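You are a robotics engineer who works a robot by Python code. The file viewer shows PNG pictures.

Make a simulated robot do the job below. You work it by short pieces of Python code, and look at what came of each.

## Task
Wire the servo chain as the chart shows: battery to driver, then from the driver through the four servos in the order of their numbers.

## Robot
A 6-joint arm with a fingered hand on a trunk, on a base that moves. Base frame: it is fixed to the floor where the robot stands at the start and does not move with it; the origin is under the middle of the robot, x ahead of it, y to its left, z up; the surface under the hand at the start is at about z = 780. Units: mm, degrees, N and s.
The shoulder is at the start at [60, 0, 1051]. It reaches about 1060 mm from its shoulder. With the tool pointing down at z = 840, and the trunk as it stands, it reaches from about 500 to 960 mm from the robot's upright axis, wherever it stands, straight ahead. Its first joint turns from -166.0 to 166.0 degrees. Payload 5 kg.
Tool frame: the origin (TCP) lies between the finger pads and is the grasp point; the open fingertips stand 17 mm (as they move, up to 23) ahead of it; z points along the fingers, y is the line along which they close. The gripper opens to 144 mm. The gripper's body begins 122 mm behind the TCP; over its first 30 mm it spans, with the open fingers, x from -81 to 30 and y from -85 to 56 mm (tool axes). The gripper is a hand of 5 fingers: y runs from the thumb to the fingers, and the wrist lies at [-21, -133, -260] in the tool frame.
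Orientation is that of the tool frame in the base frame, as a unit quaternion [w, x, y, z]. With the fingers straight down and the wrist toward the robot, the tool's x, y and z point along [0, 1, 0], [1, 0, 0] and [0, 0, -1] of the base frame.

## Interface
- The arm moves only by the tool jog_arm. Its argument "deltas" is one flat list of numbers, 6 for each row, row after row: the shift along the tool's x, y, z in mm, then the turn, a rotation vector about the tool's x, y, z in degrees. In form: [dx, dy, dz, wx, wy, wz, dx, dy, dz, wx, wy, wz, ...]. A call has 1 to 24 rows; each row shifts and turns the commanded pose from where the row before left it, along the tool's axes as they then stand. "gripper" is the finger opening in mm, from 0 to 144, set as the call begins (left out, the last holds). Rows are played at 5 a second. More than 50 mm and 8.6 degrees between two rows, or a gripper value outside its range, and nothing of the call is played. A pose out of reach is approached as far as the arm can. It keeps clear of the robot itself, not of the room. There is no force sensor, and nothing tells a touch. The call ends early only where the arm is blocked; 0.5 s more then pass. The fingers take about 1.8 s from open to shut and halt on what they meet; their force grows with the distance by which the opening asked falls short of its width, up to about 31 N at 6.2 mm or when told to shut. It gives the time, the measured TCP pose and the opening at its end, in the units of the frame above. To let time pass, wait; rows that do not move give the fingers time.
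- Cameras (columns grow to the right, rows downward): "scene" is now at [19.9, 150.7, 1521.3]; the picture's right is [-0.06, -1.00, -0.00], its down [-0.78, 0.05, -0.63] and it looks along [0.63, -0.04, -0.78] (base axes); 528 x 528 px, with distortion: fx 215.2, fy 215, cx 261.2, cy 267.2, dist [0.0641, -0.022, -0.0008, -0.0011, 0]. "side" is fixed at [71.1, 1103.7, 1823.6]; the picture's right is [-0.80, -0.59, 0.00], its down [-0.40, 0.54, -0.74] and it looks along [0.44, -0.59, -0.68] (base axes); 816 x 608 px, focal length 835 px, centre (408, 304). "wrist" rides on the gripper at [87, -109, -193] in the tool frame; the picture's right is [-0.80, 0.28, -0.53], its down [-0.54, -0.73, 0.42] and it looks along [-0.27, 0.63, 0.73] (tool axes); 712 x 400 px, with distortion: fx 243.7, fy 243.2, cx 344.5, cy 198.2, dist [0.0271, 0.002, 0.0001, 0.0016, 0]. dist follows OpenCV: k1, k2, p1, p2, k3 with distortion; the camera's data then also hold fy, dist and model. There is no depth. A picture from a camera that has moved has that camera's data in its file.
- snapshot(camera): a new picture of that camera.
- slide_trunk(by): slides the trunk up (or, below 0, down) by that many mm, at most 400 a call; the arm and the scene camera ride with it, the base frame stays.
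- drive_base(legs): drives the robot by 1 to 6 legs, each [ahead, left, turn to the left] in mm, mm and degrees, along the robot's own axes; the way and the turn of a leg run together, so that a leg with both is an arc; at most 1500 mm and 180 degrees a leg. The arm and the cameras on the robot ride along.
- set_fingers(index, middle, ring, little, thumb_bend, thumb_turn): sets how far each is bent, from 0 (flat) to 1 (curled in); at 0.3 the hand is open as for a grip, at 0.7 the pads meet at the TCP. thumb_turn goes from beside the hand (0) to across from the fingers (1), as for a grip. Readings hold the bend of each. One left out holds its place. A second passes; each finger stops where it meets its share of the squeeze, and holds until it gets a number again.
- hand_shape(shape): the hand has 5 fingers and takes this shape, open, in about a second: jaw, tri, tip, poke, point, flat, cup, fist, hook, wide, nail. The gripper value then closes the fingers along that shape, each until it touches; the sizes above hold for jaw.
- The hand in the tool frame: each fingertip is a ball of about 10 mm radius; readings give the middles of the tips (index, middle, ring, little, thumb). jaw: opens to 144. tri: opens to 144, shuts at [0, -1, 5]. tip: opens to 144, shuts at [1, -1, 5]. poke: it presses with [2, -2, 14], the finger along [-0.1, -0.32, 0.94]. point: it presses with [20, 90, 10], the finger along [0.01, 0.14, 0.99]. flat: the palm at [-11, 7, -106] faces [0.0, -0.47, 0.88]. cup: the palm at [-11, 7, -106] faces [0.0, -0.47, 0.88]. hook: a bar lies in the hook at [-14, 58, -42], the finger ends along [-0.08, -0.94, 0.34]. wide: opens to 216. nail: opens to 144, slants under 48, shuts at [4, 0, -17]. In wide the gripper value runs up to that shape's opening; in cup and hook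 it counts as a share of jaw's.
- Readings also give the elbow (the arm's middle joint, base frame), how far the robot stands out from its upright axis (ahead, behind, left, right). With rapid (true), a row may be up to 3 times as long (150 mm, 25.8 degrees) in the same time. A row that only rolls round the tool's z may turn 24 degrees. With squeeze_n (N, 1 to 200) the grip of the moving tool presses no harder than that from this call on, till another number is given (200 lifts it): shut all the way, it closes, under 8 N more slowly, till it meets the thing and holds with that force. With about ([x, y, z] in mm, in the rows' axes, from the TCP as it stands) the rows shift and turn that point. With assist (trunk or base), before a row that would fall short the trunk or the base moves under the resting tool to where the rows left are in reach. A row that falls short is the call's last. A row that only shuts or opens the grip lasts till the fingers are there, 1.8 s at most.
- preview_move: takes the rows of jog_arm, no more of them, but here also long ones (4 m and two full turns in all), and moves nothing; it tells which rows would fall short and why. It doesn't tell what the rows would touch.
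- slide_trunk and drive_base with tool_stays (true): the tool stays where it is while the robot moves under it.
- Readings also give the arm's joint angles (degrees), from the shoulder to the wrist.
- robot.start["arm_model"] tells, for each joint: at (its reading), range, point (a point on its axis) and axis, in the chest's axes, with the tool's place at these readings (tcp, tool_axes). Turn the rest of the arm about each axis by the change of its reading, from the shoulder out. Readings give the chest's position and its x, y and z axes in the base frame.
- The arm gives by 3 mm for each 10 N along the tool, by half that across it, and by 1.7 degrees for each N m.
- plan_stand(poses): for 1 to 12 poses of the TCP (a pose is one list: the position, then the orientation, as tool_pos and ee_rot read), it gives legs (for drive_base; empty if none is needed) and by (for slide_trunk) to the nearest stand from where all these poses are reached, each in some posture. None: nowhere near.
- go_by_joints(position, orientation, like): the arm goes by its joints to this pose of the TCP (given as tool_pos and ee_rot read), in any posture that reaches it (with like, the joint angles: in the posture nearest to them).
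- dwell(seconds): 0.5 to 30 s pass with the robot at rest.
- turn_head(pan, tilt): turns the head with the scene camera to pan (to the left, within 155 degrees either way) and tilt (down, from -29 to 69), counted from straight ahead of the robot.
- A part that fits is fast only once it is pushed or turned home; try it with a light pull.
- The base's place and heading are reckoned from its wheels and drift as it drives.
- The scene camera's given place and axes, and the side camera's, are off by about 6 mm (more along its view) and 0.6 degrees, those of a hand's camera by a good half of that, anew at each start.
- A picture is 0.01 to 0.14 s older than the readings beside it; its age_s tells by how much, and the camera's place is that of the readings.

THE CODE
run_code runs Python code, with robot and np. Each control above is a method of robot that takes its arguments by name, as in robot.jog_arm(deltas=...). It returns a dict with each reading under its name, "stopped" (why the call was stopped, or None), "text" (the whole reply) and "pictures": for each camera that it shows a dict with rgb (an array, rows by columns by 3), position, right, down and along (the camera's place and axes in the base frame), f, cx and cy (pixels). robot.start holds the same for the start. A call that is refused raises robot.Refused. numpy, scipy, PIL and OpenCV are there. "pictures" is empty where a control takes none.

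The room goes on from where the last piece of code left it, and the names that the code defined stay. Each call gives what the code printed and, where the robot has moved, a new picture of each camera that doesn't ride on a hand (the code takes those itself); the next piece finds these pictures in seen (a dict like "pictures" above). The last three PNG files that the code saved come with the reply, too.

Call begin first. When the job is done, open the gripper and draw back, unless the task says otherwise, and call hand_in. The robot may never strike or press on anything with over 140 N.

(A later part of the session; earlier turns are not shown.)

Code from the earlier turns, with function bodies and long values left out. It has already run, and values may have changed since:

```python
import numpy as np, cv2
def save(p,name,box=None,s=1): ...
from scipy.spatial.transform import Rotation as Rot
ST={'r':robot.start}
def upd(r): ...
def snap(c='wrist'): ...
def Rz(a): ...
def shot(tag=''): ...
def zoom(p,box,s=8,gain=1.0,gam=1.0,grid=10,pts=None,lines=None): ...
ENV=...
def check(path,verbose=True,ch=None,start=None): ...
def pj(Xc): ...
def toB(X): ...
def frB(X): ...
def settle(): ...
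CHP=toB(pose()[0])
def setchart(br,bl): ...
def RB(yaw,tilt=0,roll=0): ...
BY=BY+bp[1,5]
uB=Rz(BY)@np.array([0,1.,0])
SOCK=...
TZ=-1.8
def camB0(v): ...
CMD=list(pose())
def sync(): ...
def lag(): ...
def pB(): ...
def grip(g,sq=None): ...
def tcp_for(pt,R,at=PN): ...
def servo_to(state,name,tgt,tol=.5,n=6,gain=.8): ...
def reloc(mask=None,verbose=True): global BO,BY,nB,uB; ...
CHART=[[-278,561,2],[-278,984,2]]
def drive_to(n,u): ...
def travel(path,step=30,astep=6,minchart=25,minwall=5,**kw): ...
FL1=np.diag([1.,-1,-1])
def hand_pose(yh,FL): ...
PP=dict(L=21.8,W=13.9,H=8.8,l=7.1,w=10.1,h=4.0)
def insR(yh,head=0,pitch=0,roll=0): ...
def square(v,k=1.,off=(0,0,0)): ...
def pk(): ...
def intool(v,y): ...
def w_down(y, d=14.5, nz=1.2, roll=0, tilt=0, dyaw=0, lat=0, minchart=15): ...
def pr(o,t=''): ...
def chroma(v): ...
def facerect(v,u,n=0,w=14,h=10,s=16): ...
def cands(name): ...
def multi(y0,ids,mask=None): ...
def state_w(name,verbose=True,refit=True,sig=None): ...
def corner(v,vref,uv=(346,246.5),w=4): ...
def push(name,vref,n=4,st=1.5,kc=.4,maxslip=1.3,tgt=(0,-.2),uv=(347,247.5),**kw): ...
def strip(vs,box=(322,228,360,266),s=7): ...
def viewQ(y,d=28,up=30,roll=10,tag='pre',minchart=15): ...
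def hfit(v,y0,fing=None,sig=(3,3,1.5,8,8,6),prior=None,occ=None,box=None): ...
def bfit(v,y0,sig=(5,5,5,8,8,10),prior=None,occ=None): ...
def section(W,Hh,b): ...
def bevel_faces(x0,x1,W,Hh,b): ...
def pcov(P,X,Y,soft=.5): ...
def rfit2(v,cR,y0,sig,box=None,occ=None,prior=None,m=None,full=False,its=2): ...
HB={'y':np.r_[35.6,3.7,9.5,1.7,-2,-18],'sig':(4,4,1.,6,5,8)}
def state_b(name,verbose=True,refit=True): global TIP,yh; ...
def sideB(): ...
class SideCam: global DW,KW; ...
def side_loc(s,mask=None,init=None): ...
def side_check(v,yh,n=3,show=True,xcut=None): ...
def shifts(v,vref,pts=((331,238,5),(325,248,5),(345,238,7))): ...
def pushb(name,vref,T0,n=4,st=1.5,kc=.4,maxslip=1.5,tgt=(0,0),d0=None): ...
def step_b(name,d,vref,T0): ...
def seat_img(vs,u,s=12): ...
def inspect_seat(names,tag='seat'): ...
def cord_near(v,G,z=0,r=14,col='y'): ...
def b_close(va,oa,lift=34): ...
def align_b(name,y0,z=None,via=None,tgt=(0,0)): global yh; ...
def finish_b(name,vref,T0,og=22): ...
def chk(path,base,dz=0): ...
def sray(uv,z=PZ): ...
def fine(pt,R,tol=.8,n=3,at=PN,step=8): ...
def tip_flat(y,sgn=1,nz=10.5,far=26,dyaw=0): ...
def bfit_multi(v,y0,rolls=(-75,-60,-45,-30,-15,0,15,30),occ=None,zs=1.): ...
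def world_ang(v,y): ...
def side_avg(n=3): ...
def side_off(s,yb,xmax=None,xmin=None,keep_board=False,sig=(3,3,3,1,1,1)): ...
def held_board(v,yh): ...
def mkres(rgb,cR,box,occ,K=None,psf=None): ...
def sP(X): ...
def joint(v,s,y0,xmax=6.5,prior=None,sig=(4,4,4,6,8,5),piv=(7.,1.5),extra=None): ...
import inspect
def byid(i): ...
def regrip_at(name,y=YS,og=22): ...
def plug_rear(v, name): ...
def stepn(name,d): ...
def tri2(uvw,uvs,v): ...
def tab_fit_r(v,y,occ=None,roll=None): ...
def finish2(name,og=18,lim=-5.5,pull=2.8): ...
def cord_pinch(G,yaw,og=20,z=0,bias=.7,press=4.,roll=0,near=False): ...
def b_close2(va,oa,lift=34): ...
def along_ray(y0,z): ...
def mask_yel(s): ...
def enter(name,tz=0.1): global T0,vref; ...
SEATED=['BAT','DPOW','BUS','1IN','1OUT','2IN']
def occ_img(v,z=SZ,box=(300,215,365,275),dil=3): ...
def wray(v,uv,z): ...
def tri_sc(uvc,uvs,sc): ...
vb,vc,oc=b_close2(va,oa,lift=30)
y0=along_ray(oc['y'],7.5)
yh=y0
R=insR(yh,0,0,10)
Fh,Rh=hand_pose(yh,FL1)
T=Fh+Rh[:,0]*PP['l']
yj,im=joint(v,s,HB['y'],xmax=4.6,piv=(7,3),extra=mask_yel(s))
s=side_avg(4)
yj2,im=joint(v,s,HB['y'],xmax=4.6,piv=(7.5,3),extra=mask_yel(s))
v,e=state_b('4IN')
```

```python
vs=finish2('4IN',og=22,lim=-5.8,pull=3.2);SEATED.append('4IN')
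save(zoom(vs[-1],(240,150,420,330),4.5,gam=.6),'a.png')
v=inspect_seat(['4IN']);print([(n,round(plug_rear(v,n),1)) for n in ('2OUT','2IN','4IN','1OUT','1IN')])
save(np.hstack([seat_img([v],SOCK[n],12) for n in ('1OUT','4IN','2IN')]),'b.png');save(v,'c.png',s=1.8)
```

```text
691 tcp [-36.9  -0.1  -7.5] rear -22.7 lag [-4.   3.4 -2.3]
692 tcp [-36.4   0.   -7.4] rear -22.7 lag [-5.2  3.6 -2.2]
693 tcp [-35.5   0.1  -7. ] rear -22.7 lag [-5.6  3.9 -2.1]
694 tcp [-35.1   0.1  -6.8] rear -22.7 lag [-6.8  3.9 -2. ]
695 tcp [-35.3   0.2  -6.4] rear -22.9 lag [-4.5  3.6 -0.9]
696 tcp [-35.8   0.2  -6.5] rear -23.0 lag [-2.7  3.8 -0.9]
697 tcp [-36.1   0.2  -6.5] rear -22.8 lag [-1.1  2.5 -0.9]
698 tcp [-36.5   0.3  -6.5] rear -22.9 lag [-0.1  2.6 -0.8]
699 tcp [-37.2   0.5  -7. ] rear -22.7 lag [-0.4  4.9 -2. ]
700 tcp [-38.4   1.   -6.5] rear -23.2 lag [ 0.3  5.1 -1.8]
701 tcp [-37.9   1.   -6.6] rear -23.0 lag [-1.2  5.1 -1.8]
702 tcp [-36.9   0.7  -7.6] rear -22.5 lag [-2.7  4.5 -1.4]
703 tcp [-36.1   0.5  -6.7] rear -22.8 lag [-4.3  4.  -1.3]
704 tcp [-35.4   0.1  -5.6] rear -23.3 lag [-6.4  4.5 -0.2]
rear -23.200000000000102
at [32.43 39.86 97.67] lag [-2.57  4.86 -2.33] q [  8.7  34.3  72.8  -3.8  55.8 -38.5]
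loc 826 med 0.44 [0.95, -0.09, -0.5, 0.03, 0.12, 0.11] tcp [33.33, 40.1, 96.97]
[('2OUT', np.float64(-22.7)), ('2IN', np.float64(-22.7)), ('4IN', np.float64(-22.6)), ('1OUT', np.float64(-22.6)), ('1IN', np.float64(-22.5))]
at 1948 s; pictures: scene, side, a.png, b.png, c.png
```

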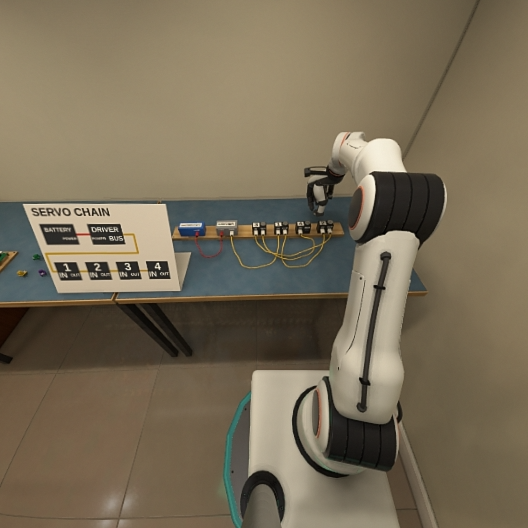

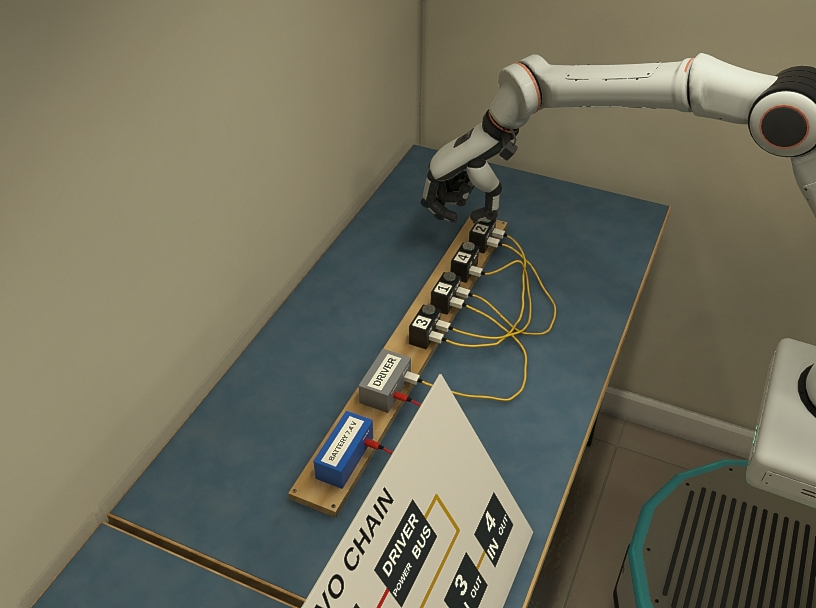

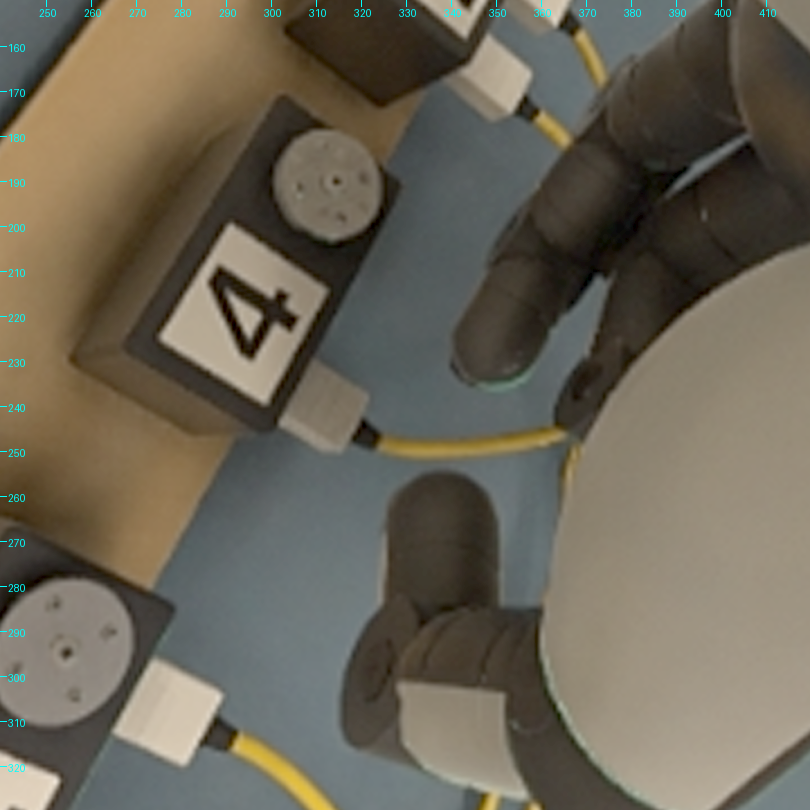

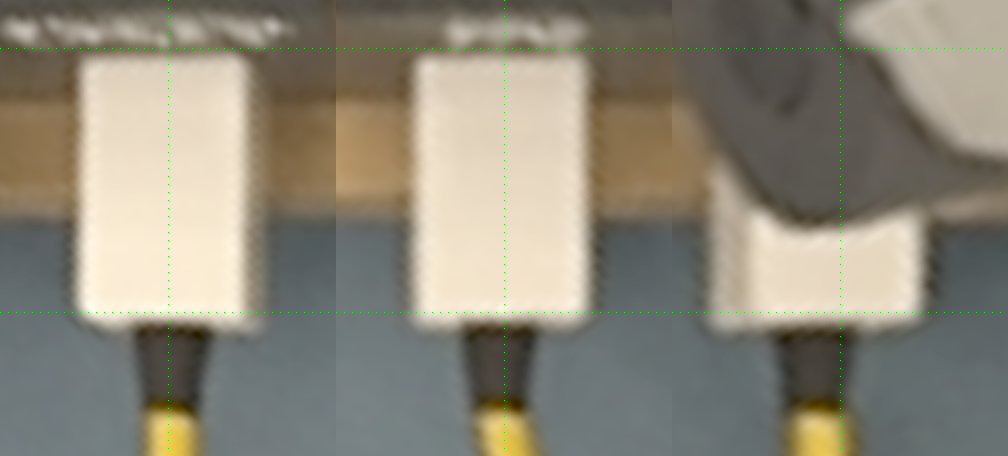

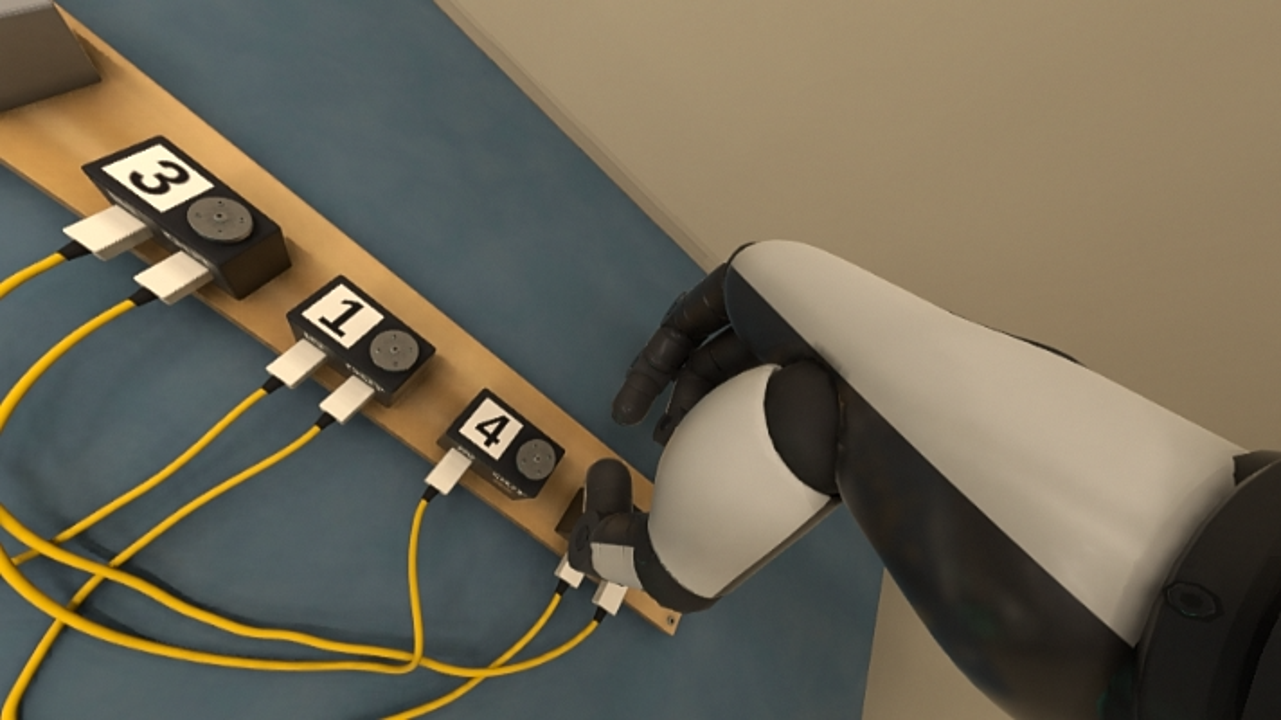

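```python
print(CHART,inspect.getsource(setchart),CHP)
travel([((0,60,180),RB(0,0,10)),((-150,110,300),RB(0,0,15))],step=25,astep=5)
upd(robot.hand_shape(shape='tri'));settle();sync();grip(50,31)
upd(robot.slide_trunk(by=138));settle();sync()
drive_to(-690,500)
print(toB(ST['r']['chest position']),ST['r']['robot x, y, heading'])
travel([((-60,420,330),RB(0,0,15))],step=25,astep=5)
v=reloc();save(v,'c.png',s=1.8)
```

```text
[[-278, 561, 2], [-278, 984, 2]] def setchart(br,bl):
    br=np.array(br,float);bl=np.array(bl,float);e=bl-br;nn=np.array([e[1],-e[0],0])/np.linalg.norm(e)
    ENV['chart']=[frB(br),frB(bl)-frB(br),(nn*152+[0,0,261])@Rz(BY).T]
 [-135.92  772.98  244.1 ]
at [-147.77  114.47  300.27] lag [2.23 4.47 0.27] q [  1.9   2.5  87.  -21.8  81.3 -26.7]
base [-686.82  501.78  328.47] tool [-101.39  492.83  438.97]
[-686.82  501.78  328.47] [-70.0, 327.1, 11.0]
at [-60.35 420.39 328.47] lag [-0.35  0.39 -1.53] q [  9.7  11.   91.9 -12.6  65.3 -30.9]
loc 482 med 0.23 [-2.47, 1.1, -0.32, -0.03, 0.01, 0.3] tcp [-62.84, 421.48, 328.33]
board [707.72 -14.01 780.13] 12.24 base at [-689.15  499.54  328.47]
at 1964 s; pictures: scene, side, c.png
```

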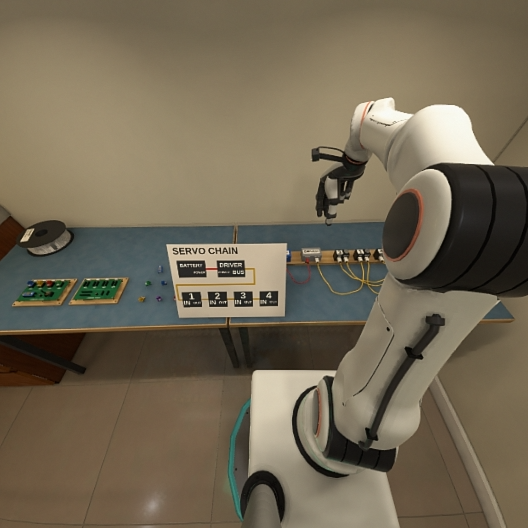

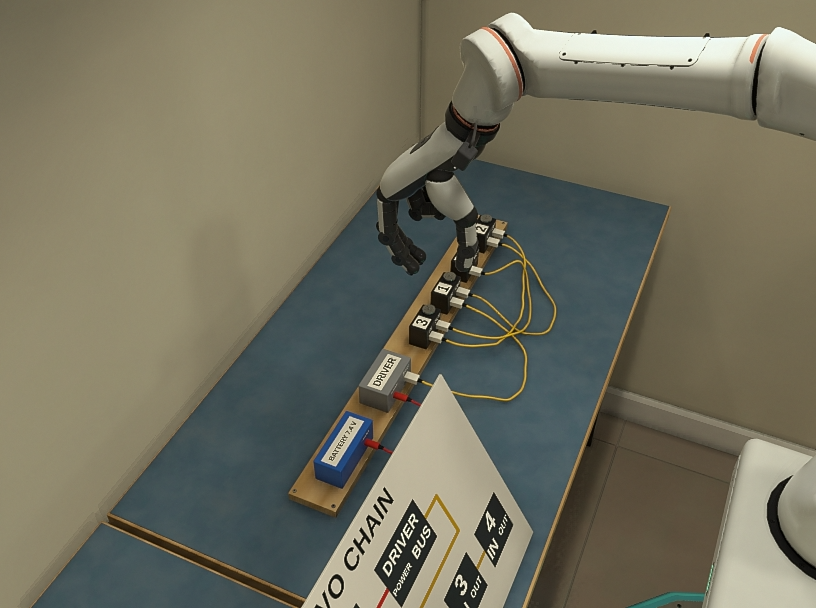

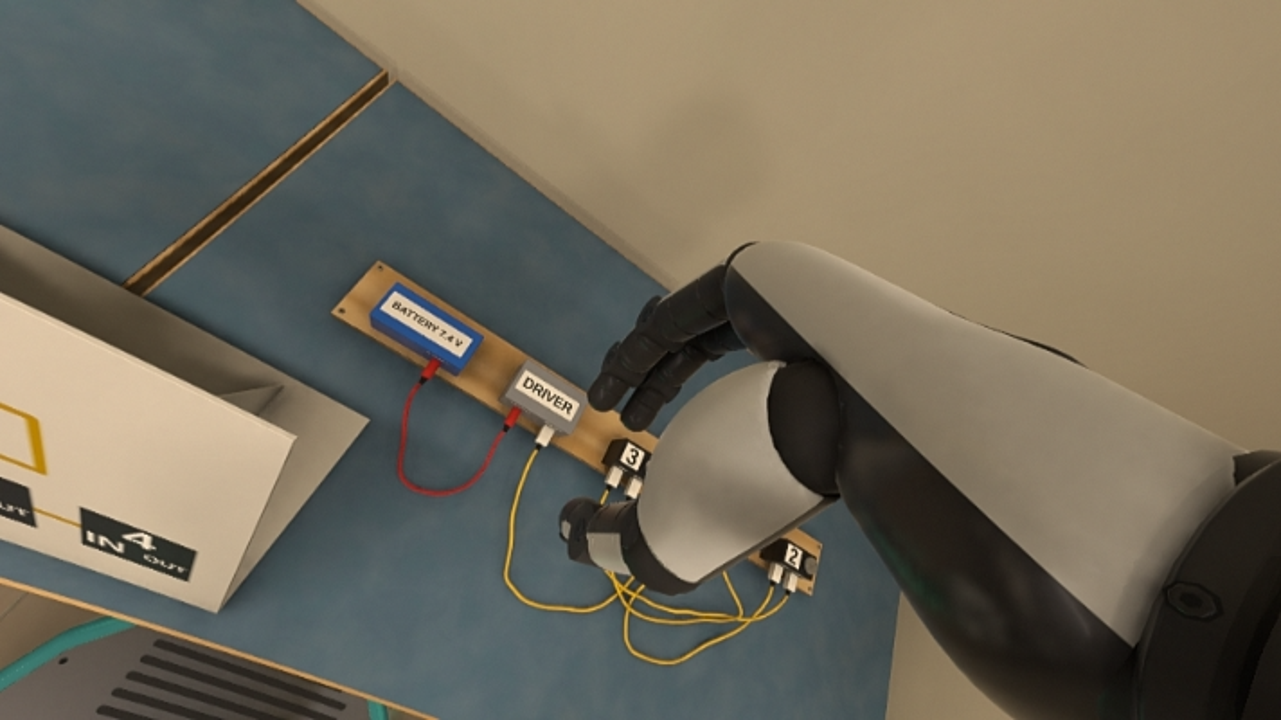

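```python
print('front R',wray(v,(121.7,340),0),'back R',wray(v,(205,233.3),0),'top R',tri2((164.4,242.8),(440,374),v))
def Rchart(a=0,yaw=0): return RB(yaw,0,30-a)
ax=lambda R:Rz(BY).T@R[:,2]
print(ax(Rchart()))
G0=np.array([-135.9,773,244.1]);R0=Rchart()
def tilt_pt(G,a,piv):  # turn G about the line n=piv,z=TZ so that the back rises
    d=np.array([G[0]-piv,G[2]-TZ]);c,s_=np.cos(np.radians(a)),np.sin(np.radians(a));return np.array([piv+c*d[0]-s_*d[1],G[1],TZ+s_*d[0]+c*d[1]])
G1=tilt_pt(G0,14,-279);print(G1)
check([(frB(p),R) for p,R in [((-70,600,370),RB(0,0,25)),(G0-ax(R0)*110,R0),(G0,R0),(G1,Rchart(14)),(G1*[1,0,1]+[0,255,0],Rchart(14)),(G0*[1,0,1]+[0,255,0],Rchart(3))]])
```

```text
front R [-275.62  556.49    0.  ] back R [-84.29 555.02   0.  ] top R (array([-123.1,  555.1,  262.8]), np.float64(0.6))
[-0.5  -0.   -0.87]
[-199.64  773.    271.41]
[ 512.06  557.49 1150.13] q [ -9.55  17.23  77.16 -27.44  87.67 -17.01] ikerr 0.0 dq 4 {'chart': (115, 1), 'wallR': (763, 10), 'wallB': (265, 11)}
[ 464.72  724.24 1119.49] q [-25.45  28.93  64.77 -31.83  95.69  -4.36] ikerr 0.0 dq 3 {'chart': (96, 0), 'wallR': (823, 20), 'wallB': (266, 11)}
[ 410.97  712.58 1024.23] q [-27.72  22.08  88.16 -24.42  74.83   6.94] ikerr 0.0 dq 7 {'chart': (10, 1), 'wallR': (823, 20), 'wallB': (283, 11)}
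[ 348.68  699.06 1051.55] q [-35.39   2.93 109.64 -30.97  59.32  26.11] ikerr 0.0 dq 8 {'chart': (-10, 0), 'wallR': (823, 20), 'wallB': (352, 11)}
[ 458.54  192.84 1051.55] q [ 34.11   3.96 108.48  -0.59  59.85 -59.41] ikerr 0.0 dq 6 {'chart': (19, 2), 'wallR': (571, 10), 'wallB': (407, 3)}
[ 520.83  206.36 1024.23] q [ 27.01  20.75  90.02 -14.22  71.14 -50.26] ikerr 0.0 dq 7 {'chart': (275, 18), 'wallR': (571, 10), 'wallB': (328, 11)}
at 1964 s; pictures: none, as the robot has not moved
```

```python
G0=np.array([-134.8,766,244.1]);R0=Rchart()
travel([((-70,600,370),RB(0,0,25)),(G0-ax(R0)*110,R0),(G0-ax(R0)*55,R0)],step=20,astep=4,minchart=-5)
print(fine(G0-ax(R0)*50,R0,at=np.zeros(3),n=2))
v=shot('chart');save(v,'c.png',s=1.5)
c,R=camB0(v);L=[pj((np.linspace([-123.3,600,262.8],[-123.3,930,262.8],20)-c)@R)]
save(zoom(v,(200,130,460,360),4,gam=.7,lines=L,grid=20),'b.png');print(ST['r']['fingertips'])
```

```text
at [-107.68  764.75  291.87] lag [-0.38 -1.25  0.14] q [-25.9  24.3  78.4 -27.6  84.2   1. ]
[-0.01  0.24  0.07]
[[12.3, 35.7, 6.1], [-12.2, 35.3, 4.2], [-34.8, -9.5, -78.1], [-50.8, -10.8, -87.3], [-0.2, -35.6, 3.9]]
at 1971 s; pictures: scene, side, c.png, b.png
```

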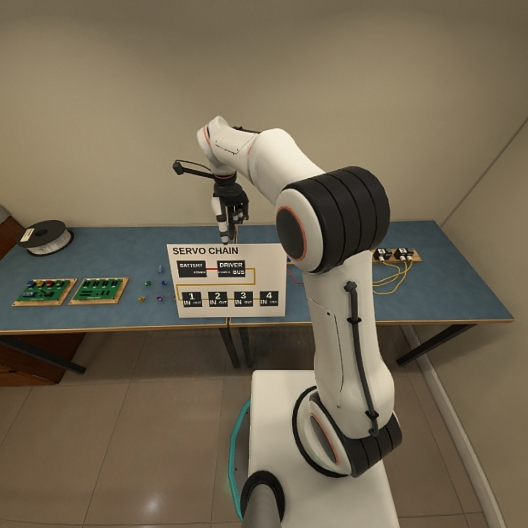

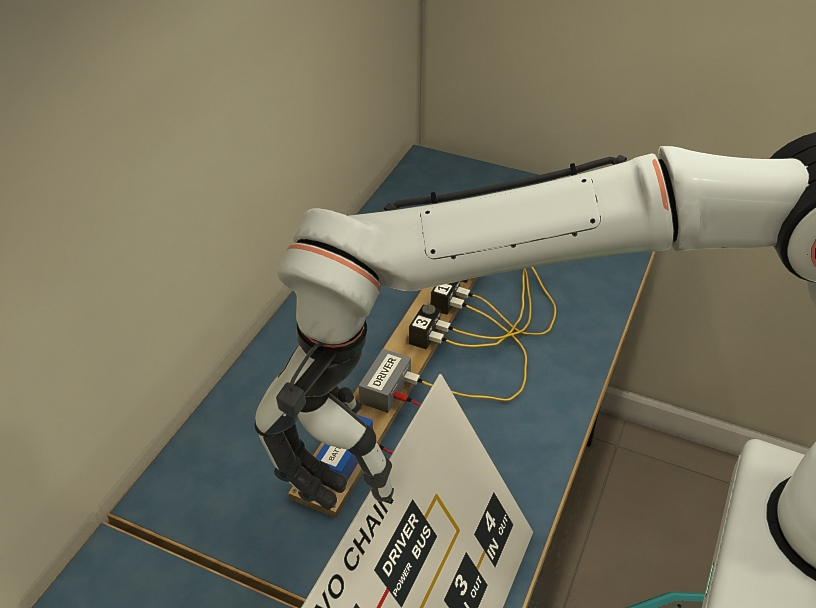

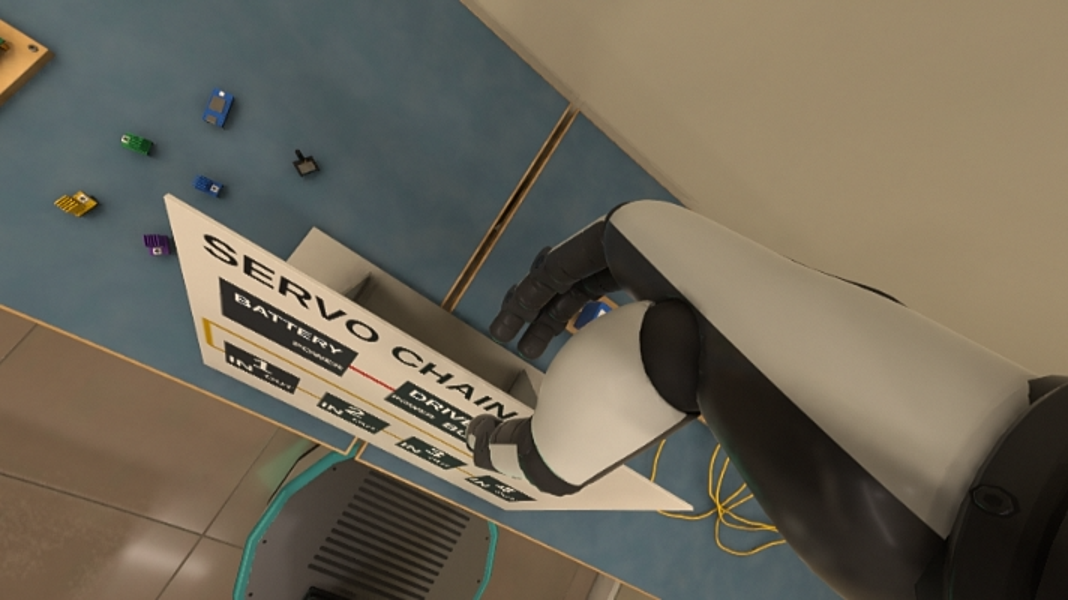

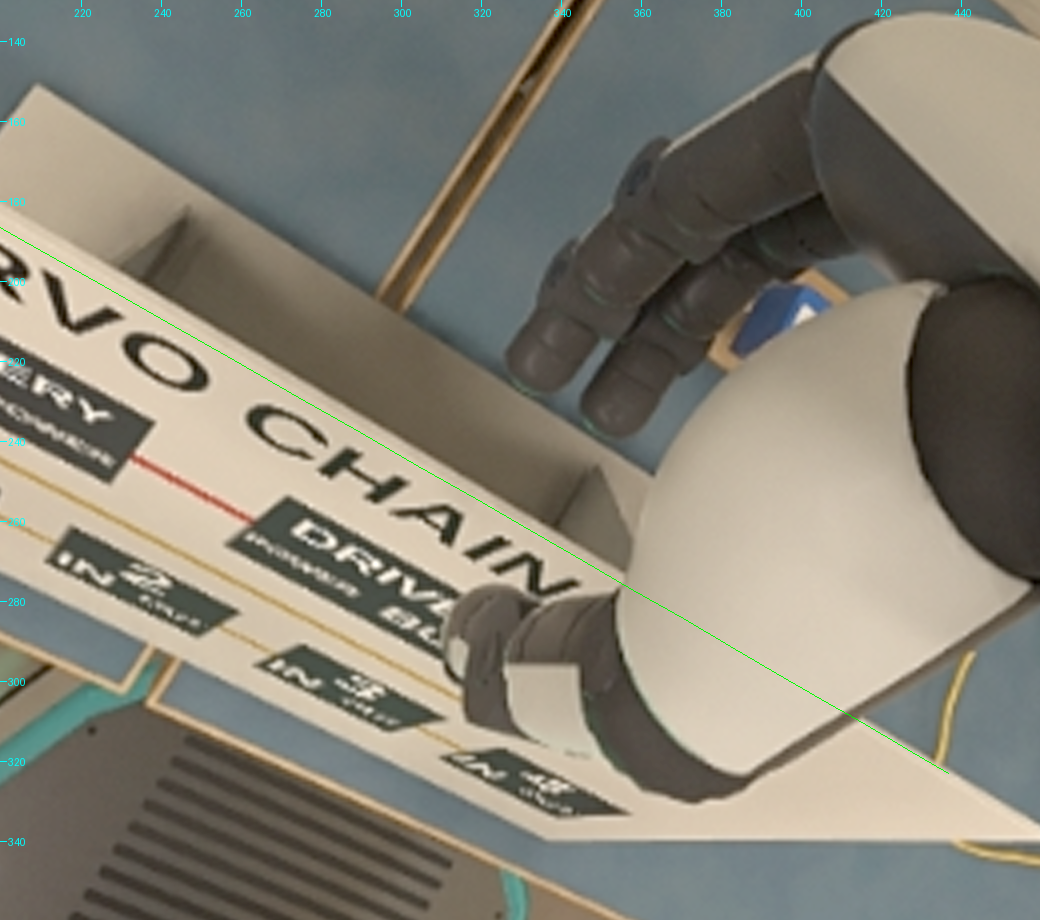

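```python
G0=np.array([-133.3,766,243.5])
travel([(G0,R0)],step=6,minchart=-30);print(fine(G0,R0,at=np.zeros(3),n=2))
grip(0,31);print('gap',ST['r']['finger_gap'],pB(),lag())
L0=lag().copy();C0=toB(CMD[0]).copy();RC0_=CMD[1].copy();PIV=-276.
ENV['chart']=None
def chart_cmd(a,du=0,dn=0,dz=0):
    return tilt_pt(C0,a,PIV)+[dn,du,dz],Rot.from_rotvec(-np.radians(a)*uB).as_matrix()@RC0_
print(Rot.from_matrix(chart_cmd(14)[1]@Rchart(14).T).as_rotvec(degrees=True))
travel([chart_cmd(a) for a in (2,4,6,8)],step=3,astep=1)
s=snap('side');v=shot('chart');save(v,'c.png',s=1.5)
```

```text
at [-133.16  765.68  243.27] lag [ 0.14 -0.32 -0.23] q [-26.9  21.9  88.6 -24.   74.4   6.5]
[ 0.14 -0.32 -0.23]
gap 1.3 [-133.12  765.87  242.77] [ 0.18 -0.13 -0.73]
[-0. -0.  0.]
at [-168.74  765.31  261.87] lag [ 0.08 -0.69  0.9 ] q [-30.7  10.6 101.2 -26.5  65.1  16.1]
at 1980 s; pictures: scene, side, c.png
```

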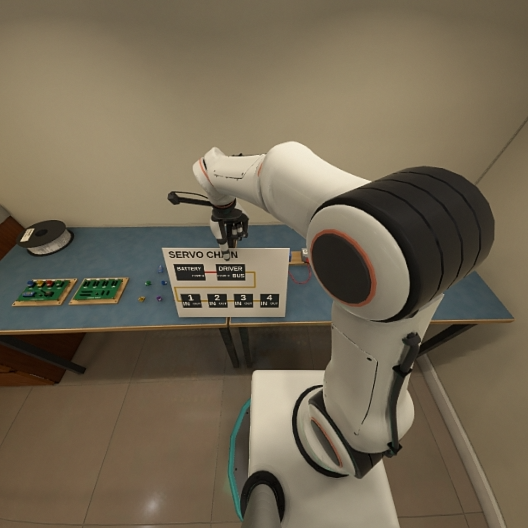

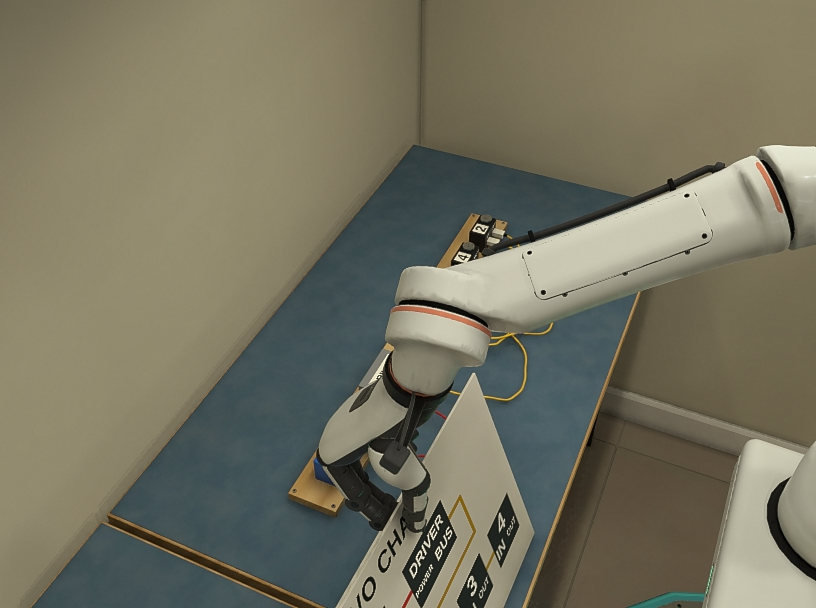

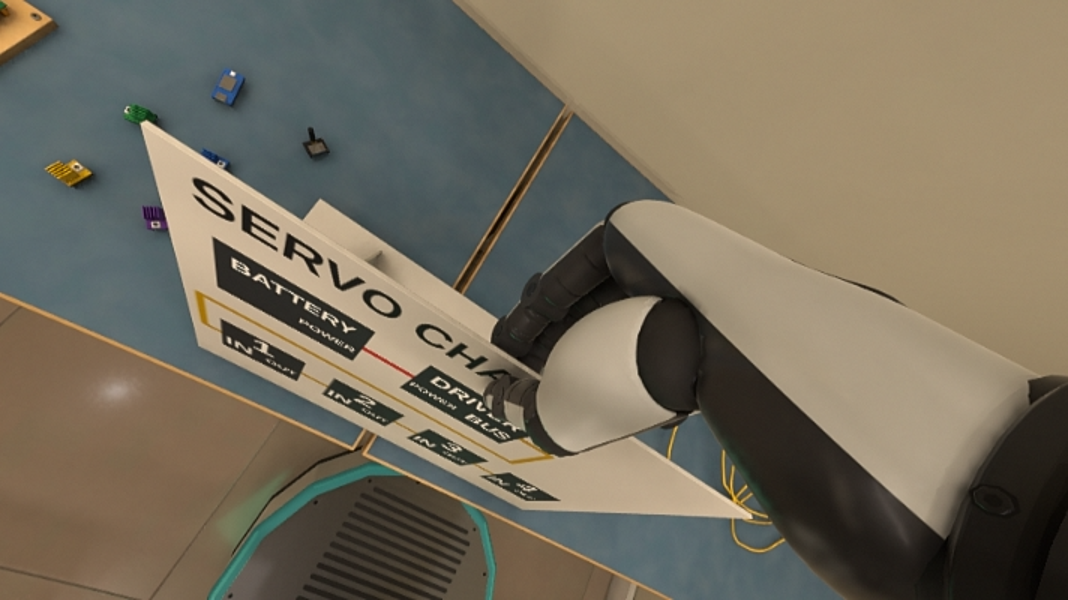

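```python
travel([chart_cmd(a) for a in (10,12,14)],step=3,astep=1)
travel([chart_cmd(14,-10,0,.5),chart_cmd(14,-120,0,.5)],step=5)
s=snap('side');v=shot('chart');save(v,'c.png',s=1.5)
def chart_pts(a,um,nf,yaw=0):
    o=[]
    for d,h in [(0,0),(191,0),(153,264.6)]:
        c,s_=np.cos(np.radians(a)),np.sin(np.radians(a));o+=[np.array([nf,um,TZ])+Rz(yaw)@[c*d-s_*h,sg*211,s_*d+c*h] for sg in(-1,1)]
    return o
def chart_lines(*a):
    P=[sP(p) for p in chart_pts(*a)];return [[P[i],P[j]] for i,j in [(0,1),(0,2),(1,3),(2,3),(0,4),(1,5),(4,5)]]
save(zoom(s,(330,200,680,608),2.4,grid=50,lines=chart_lines(14,647,-276)),'b.png')
```

```text
at [-198.07  765.03  272.77] lag [-1.19 -0.97  2.03] q [-34.5   2.8 109.7 -30.7  59.7  25. ]
at [-196.56  645.18  271.17] lag [ 0.33 -0.82 -0.07] q [-20.1  -5.6 118.9 -24.1  54.9   9.7]
at 1991 s; pictures: scene, side, c.png, b.png
```

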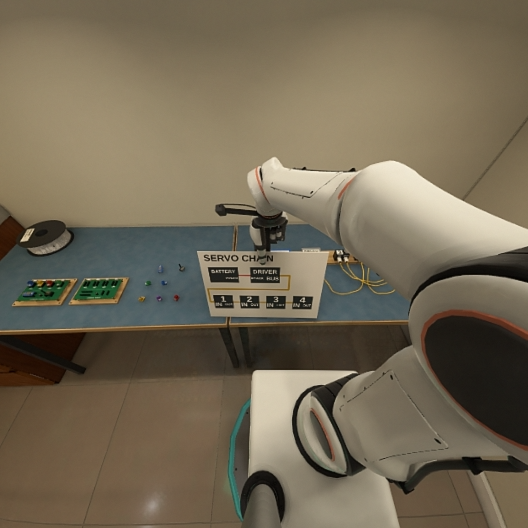

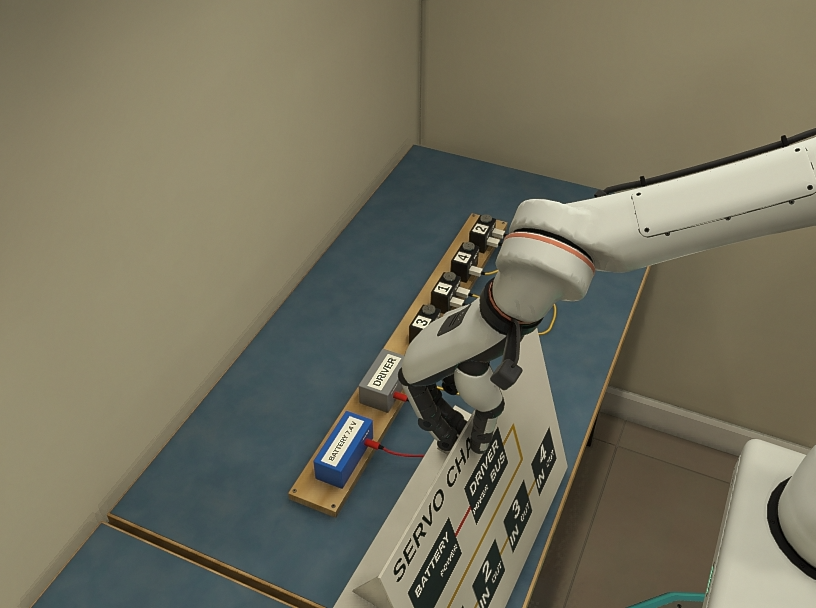

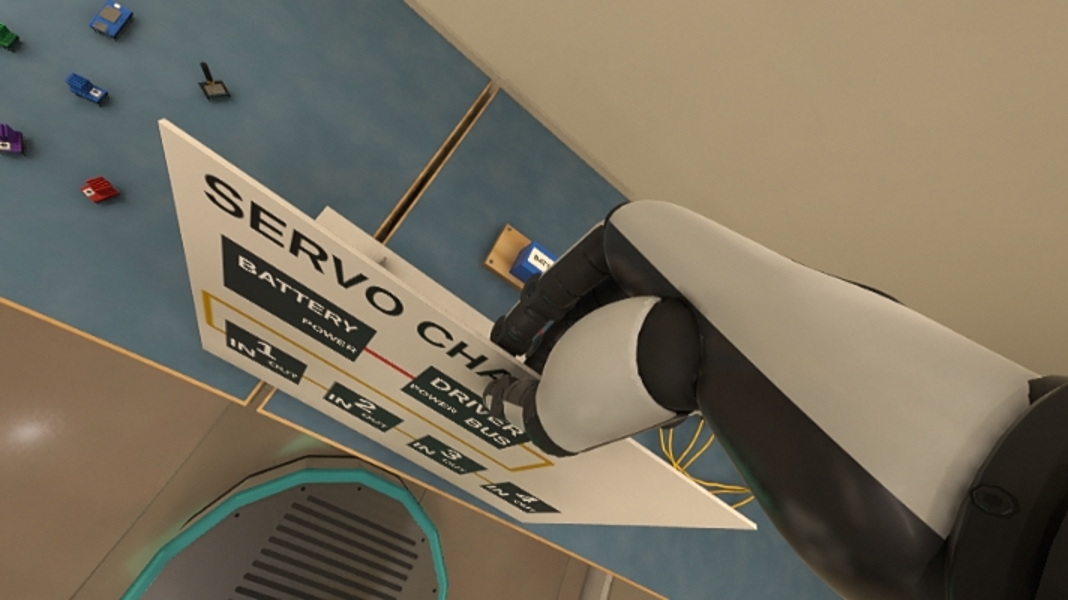

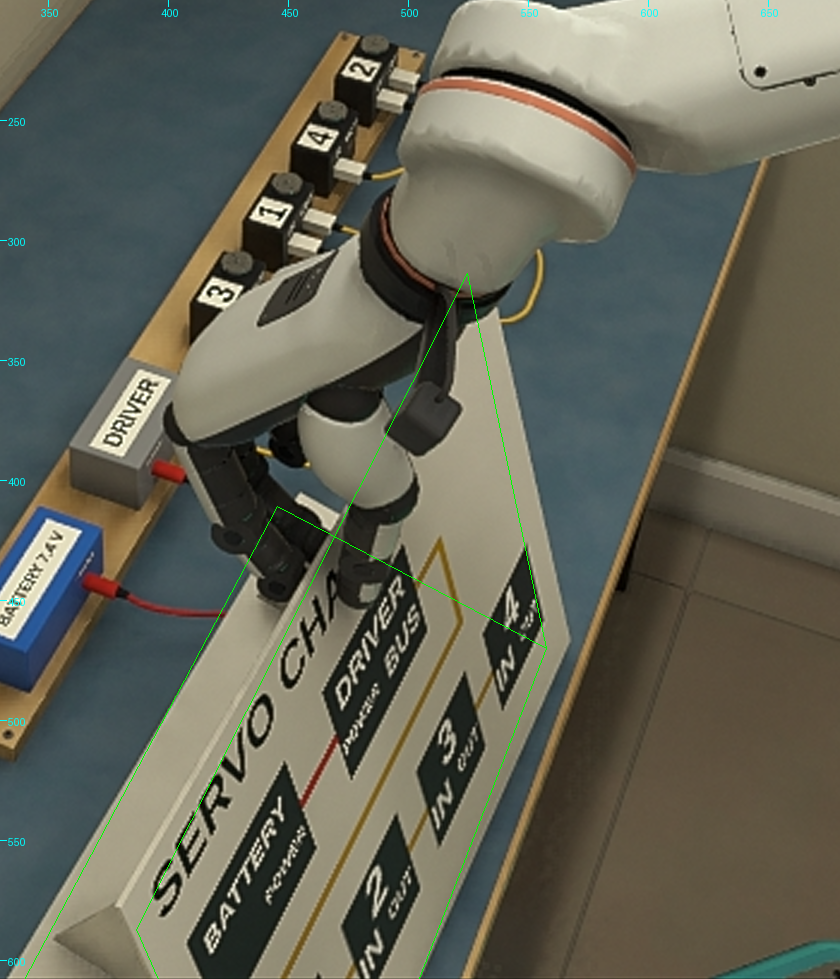

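```python
travel([chart_cmd(14.5,-160,8,1.5),chart_cmd(14.5,-270,9,1.5)],step=5)
s=snap('side');v=shot('chart');save(v,'c.png',s=1.5)
save(zoom(s,(330,150,680,608),2.2,grid=50,lines=chart_lines(14.5,496,-268,-2.5)),'b.png')
```

```text
at [-191.07  495.51  275.37] lag [-0.81 -0.49  2.45] q [  2.1  -8.8 121.7 -12.7  52.9 -17.9]
at 1999 s; pictures: scene, side, c.png, b.png
```

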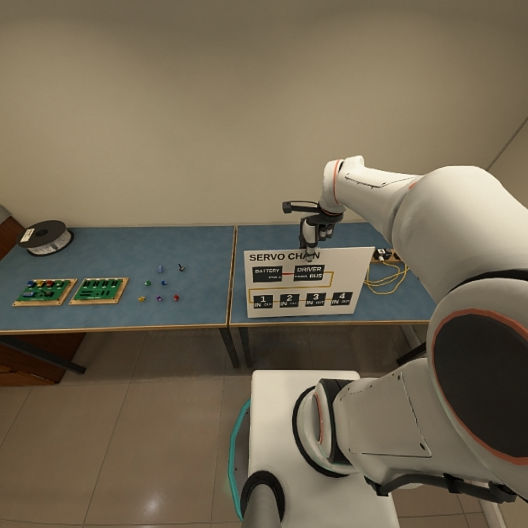

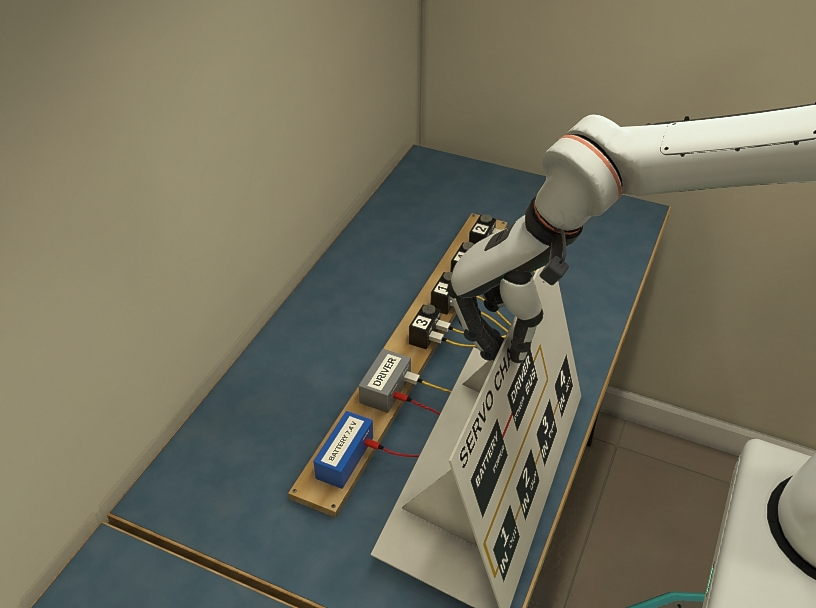

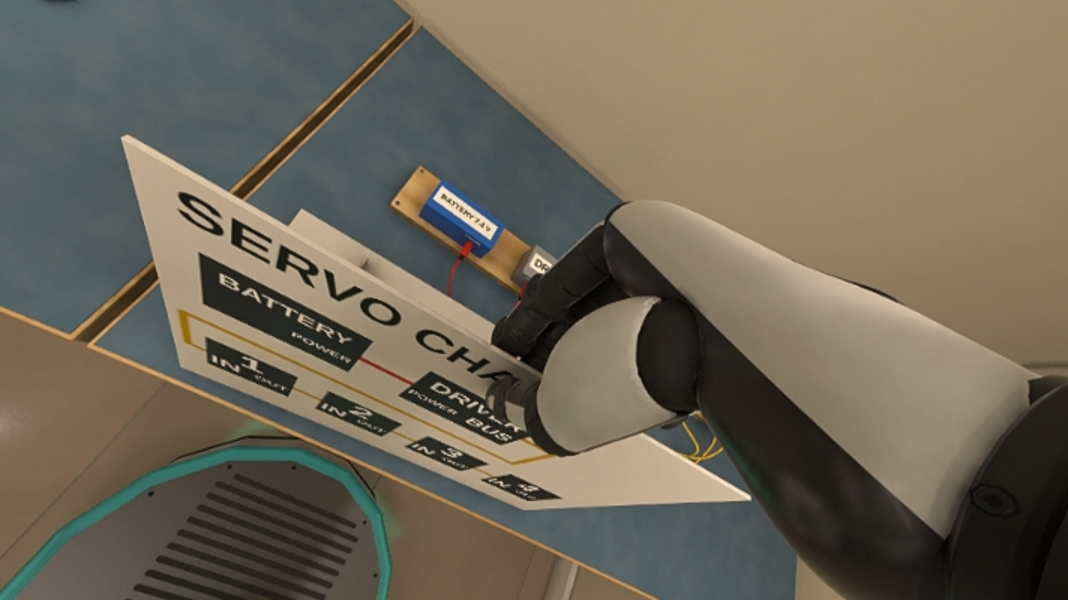

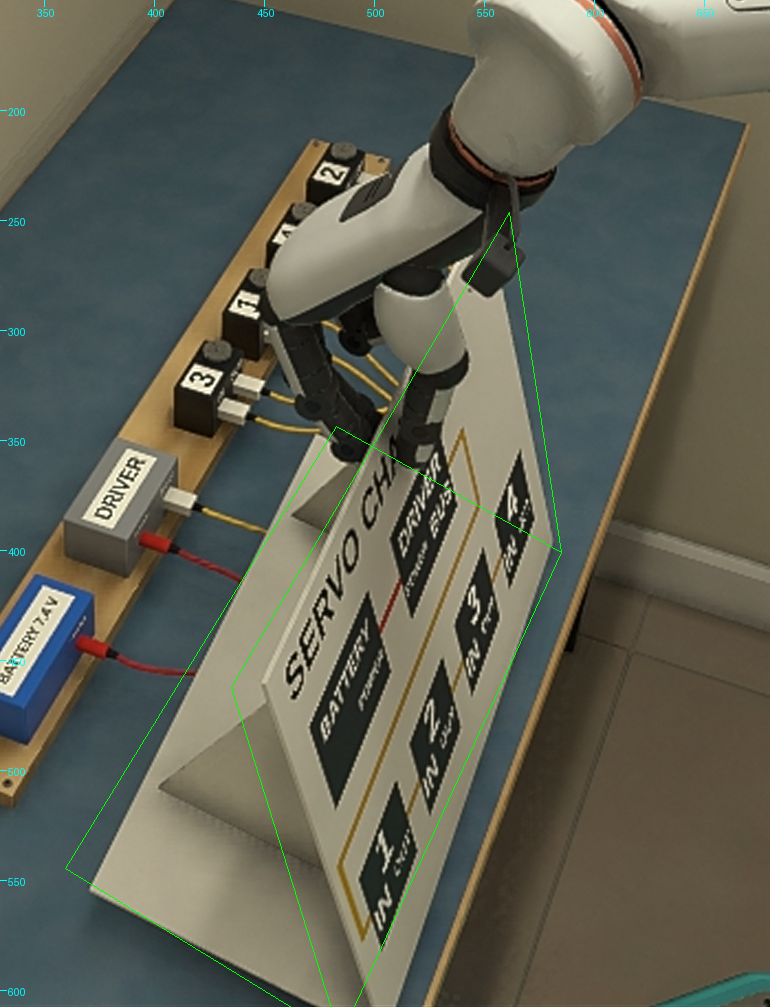

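```python
travel([chart_cmd(14.5,-400,6,1.5)],step=5);s0=snap('side')
travel([chart_cmd(14.5,-512,2,1.5)],step=5)
s=snap('side');v=shot('chart');save(v,'c.png',s=1.5)
save(np.hstack([zoom(s0,(380,110,680,520),2.4,grid=50),zoom(s,(380,110,680,520),2.4,grid=50,lines=chart_lines(14.5,254,-274,0))]),'b.png')
```

```text
at [-194.08  365.7   273.37] lag [-0.81 -0.3   0.45] q [ 20.8  -4.3 117.4  -4.   54.9 -42.3]
at [-200.2   253.54  276.47] lag [-2.94 -0.46  3.55] q [ 34.2   3.3 108.7  -0.2  59.5 -59.4]
at 2011 s; pictures: scene, side, c.png, b.png
```

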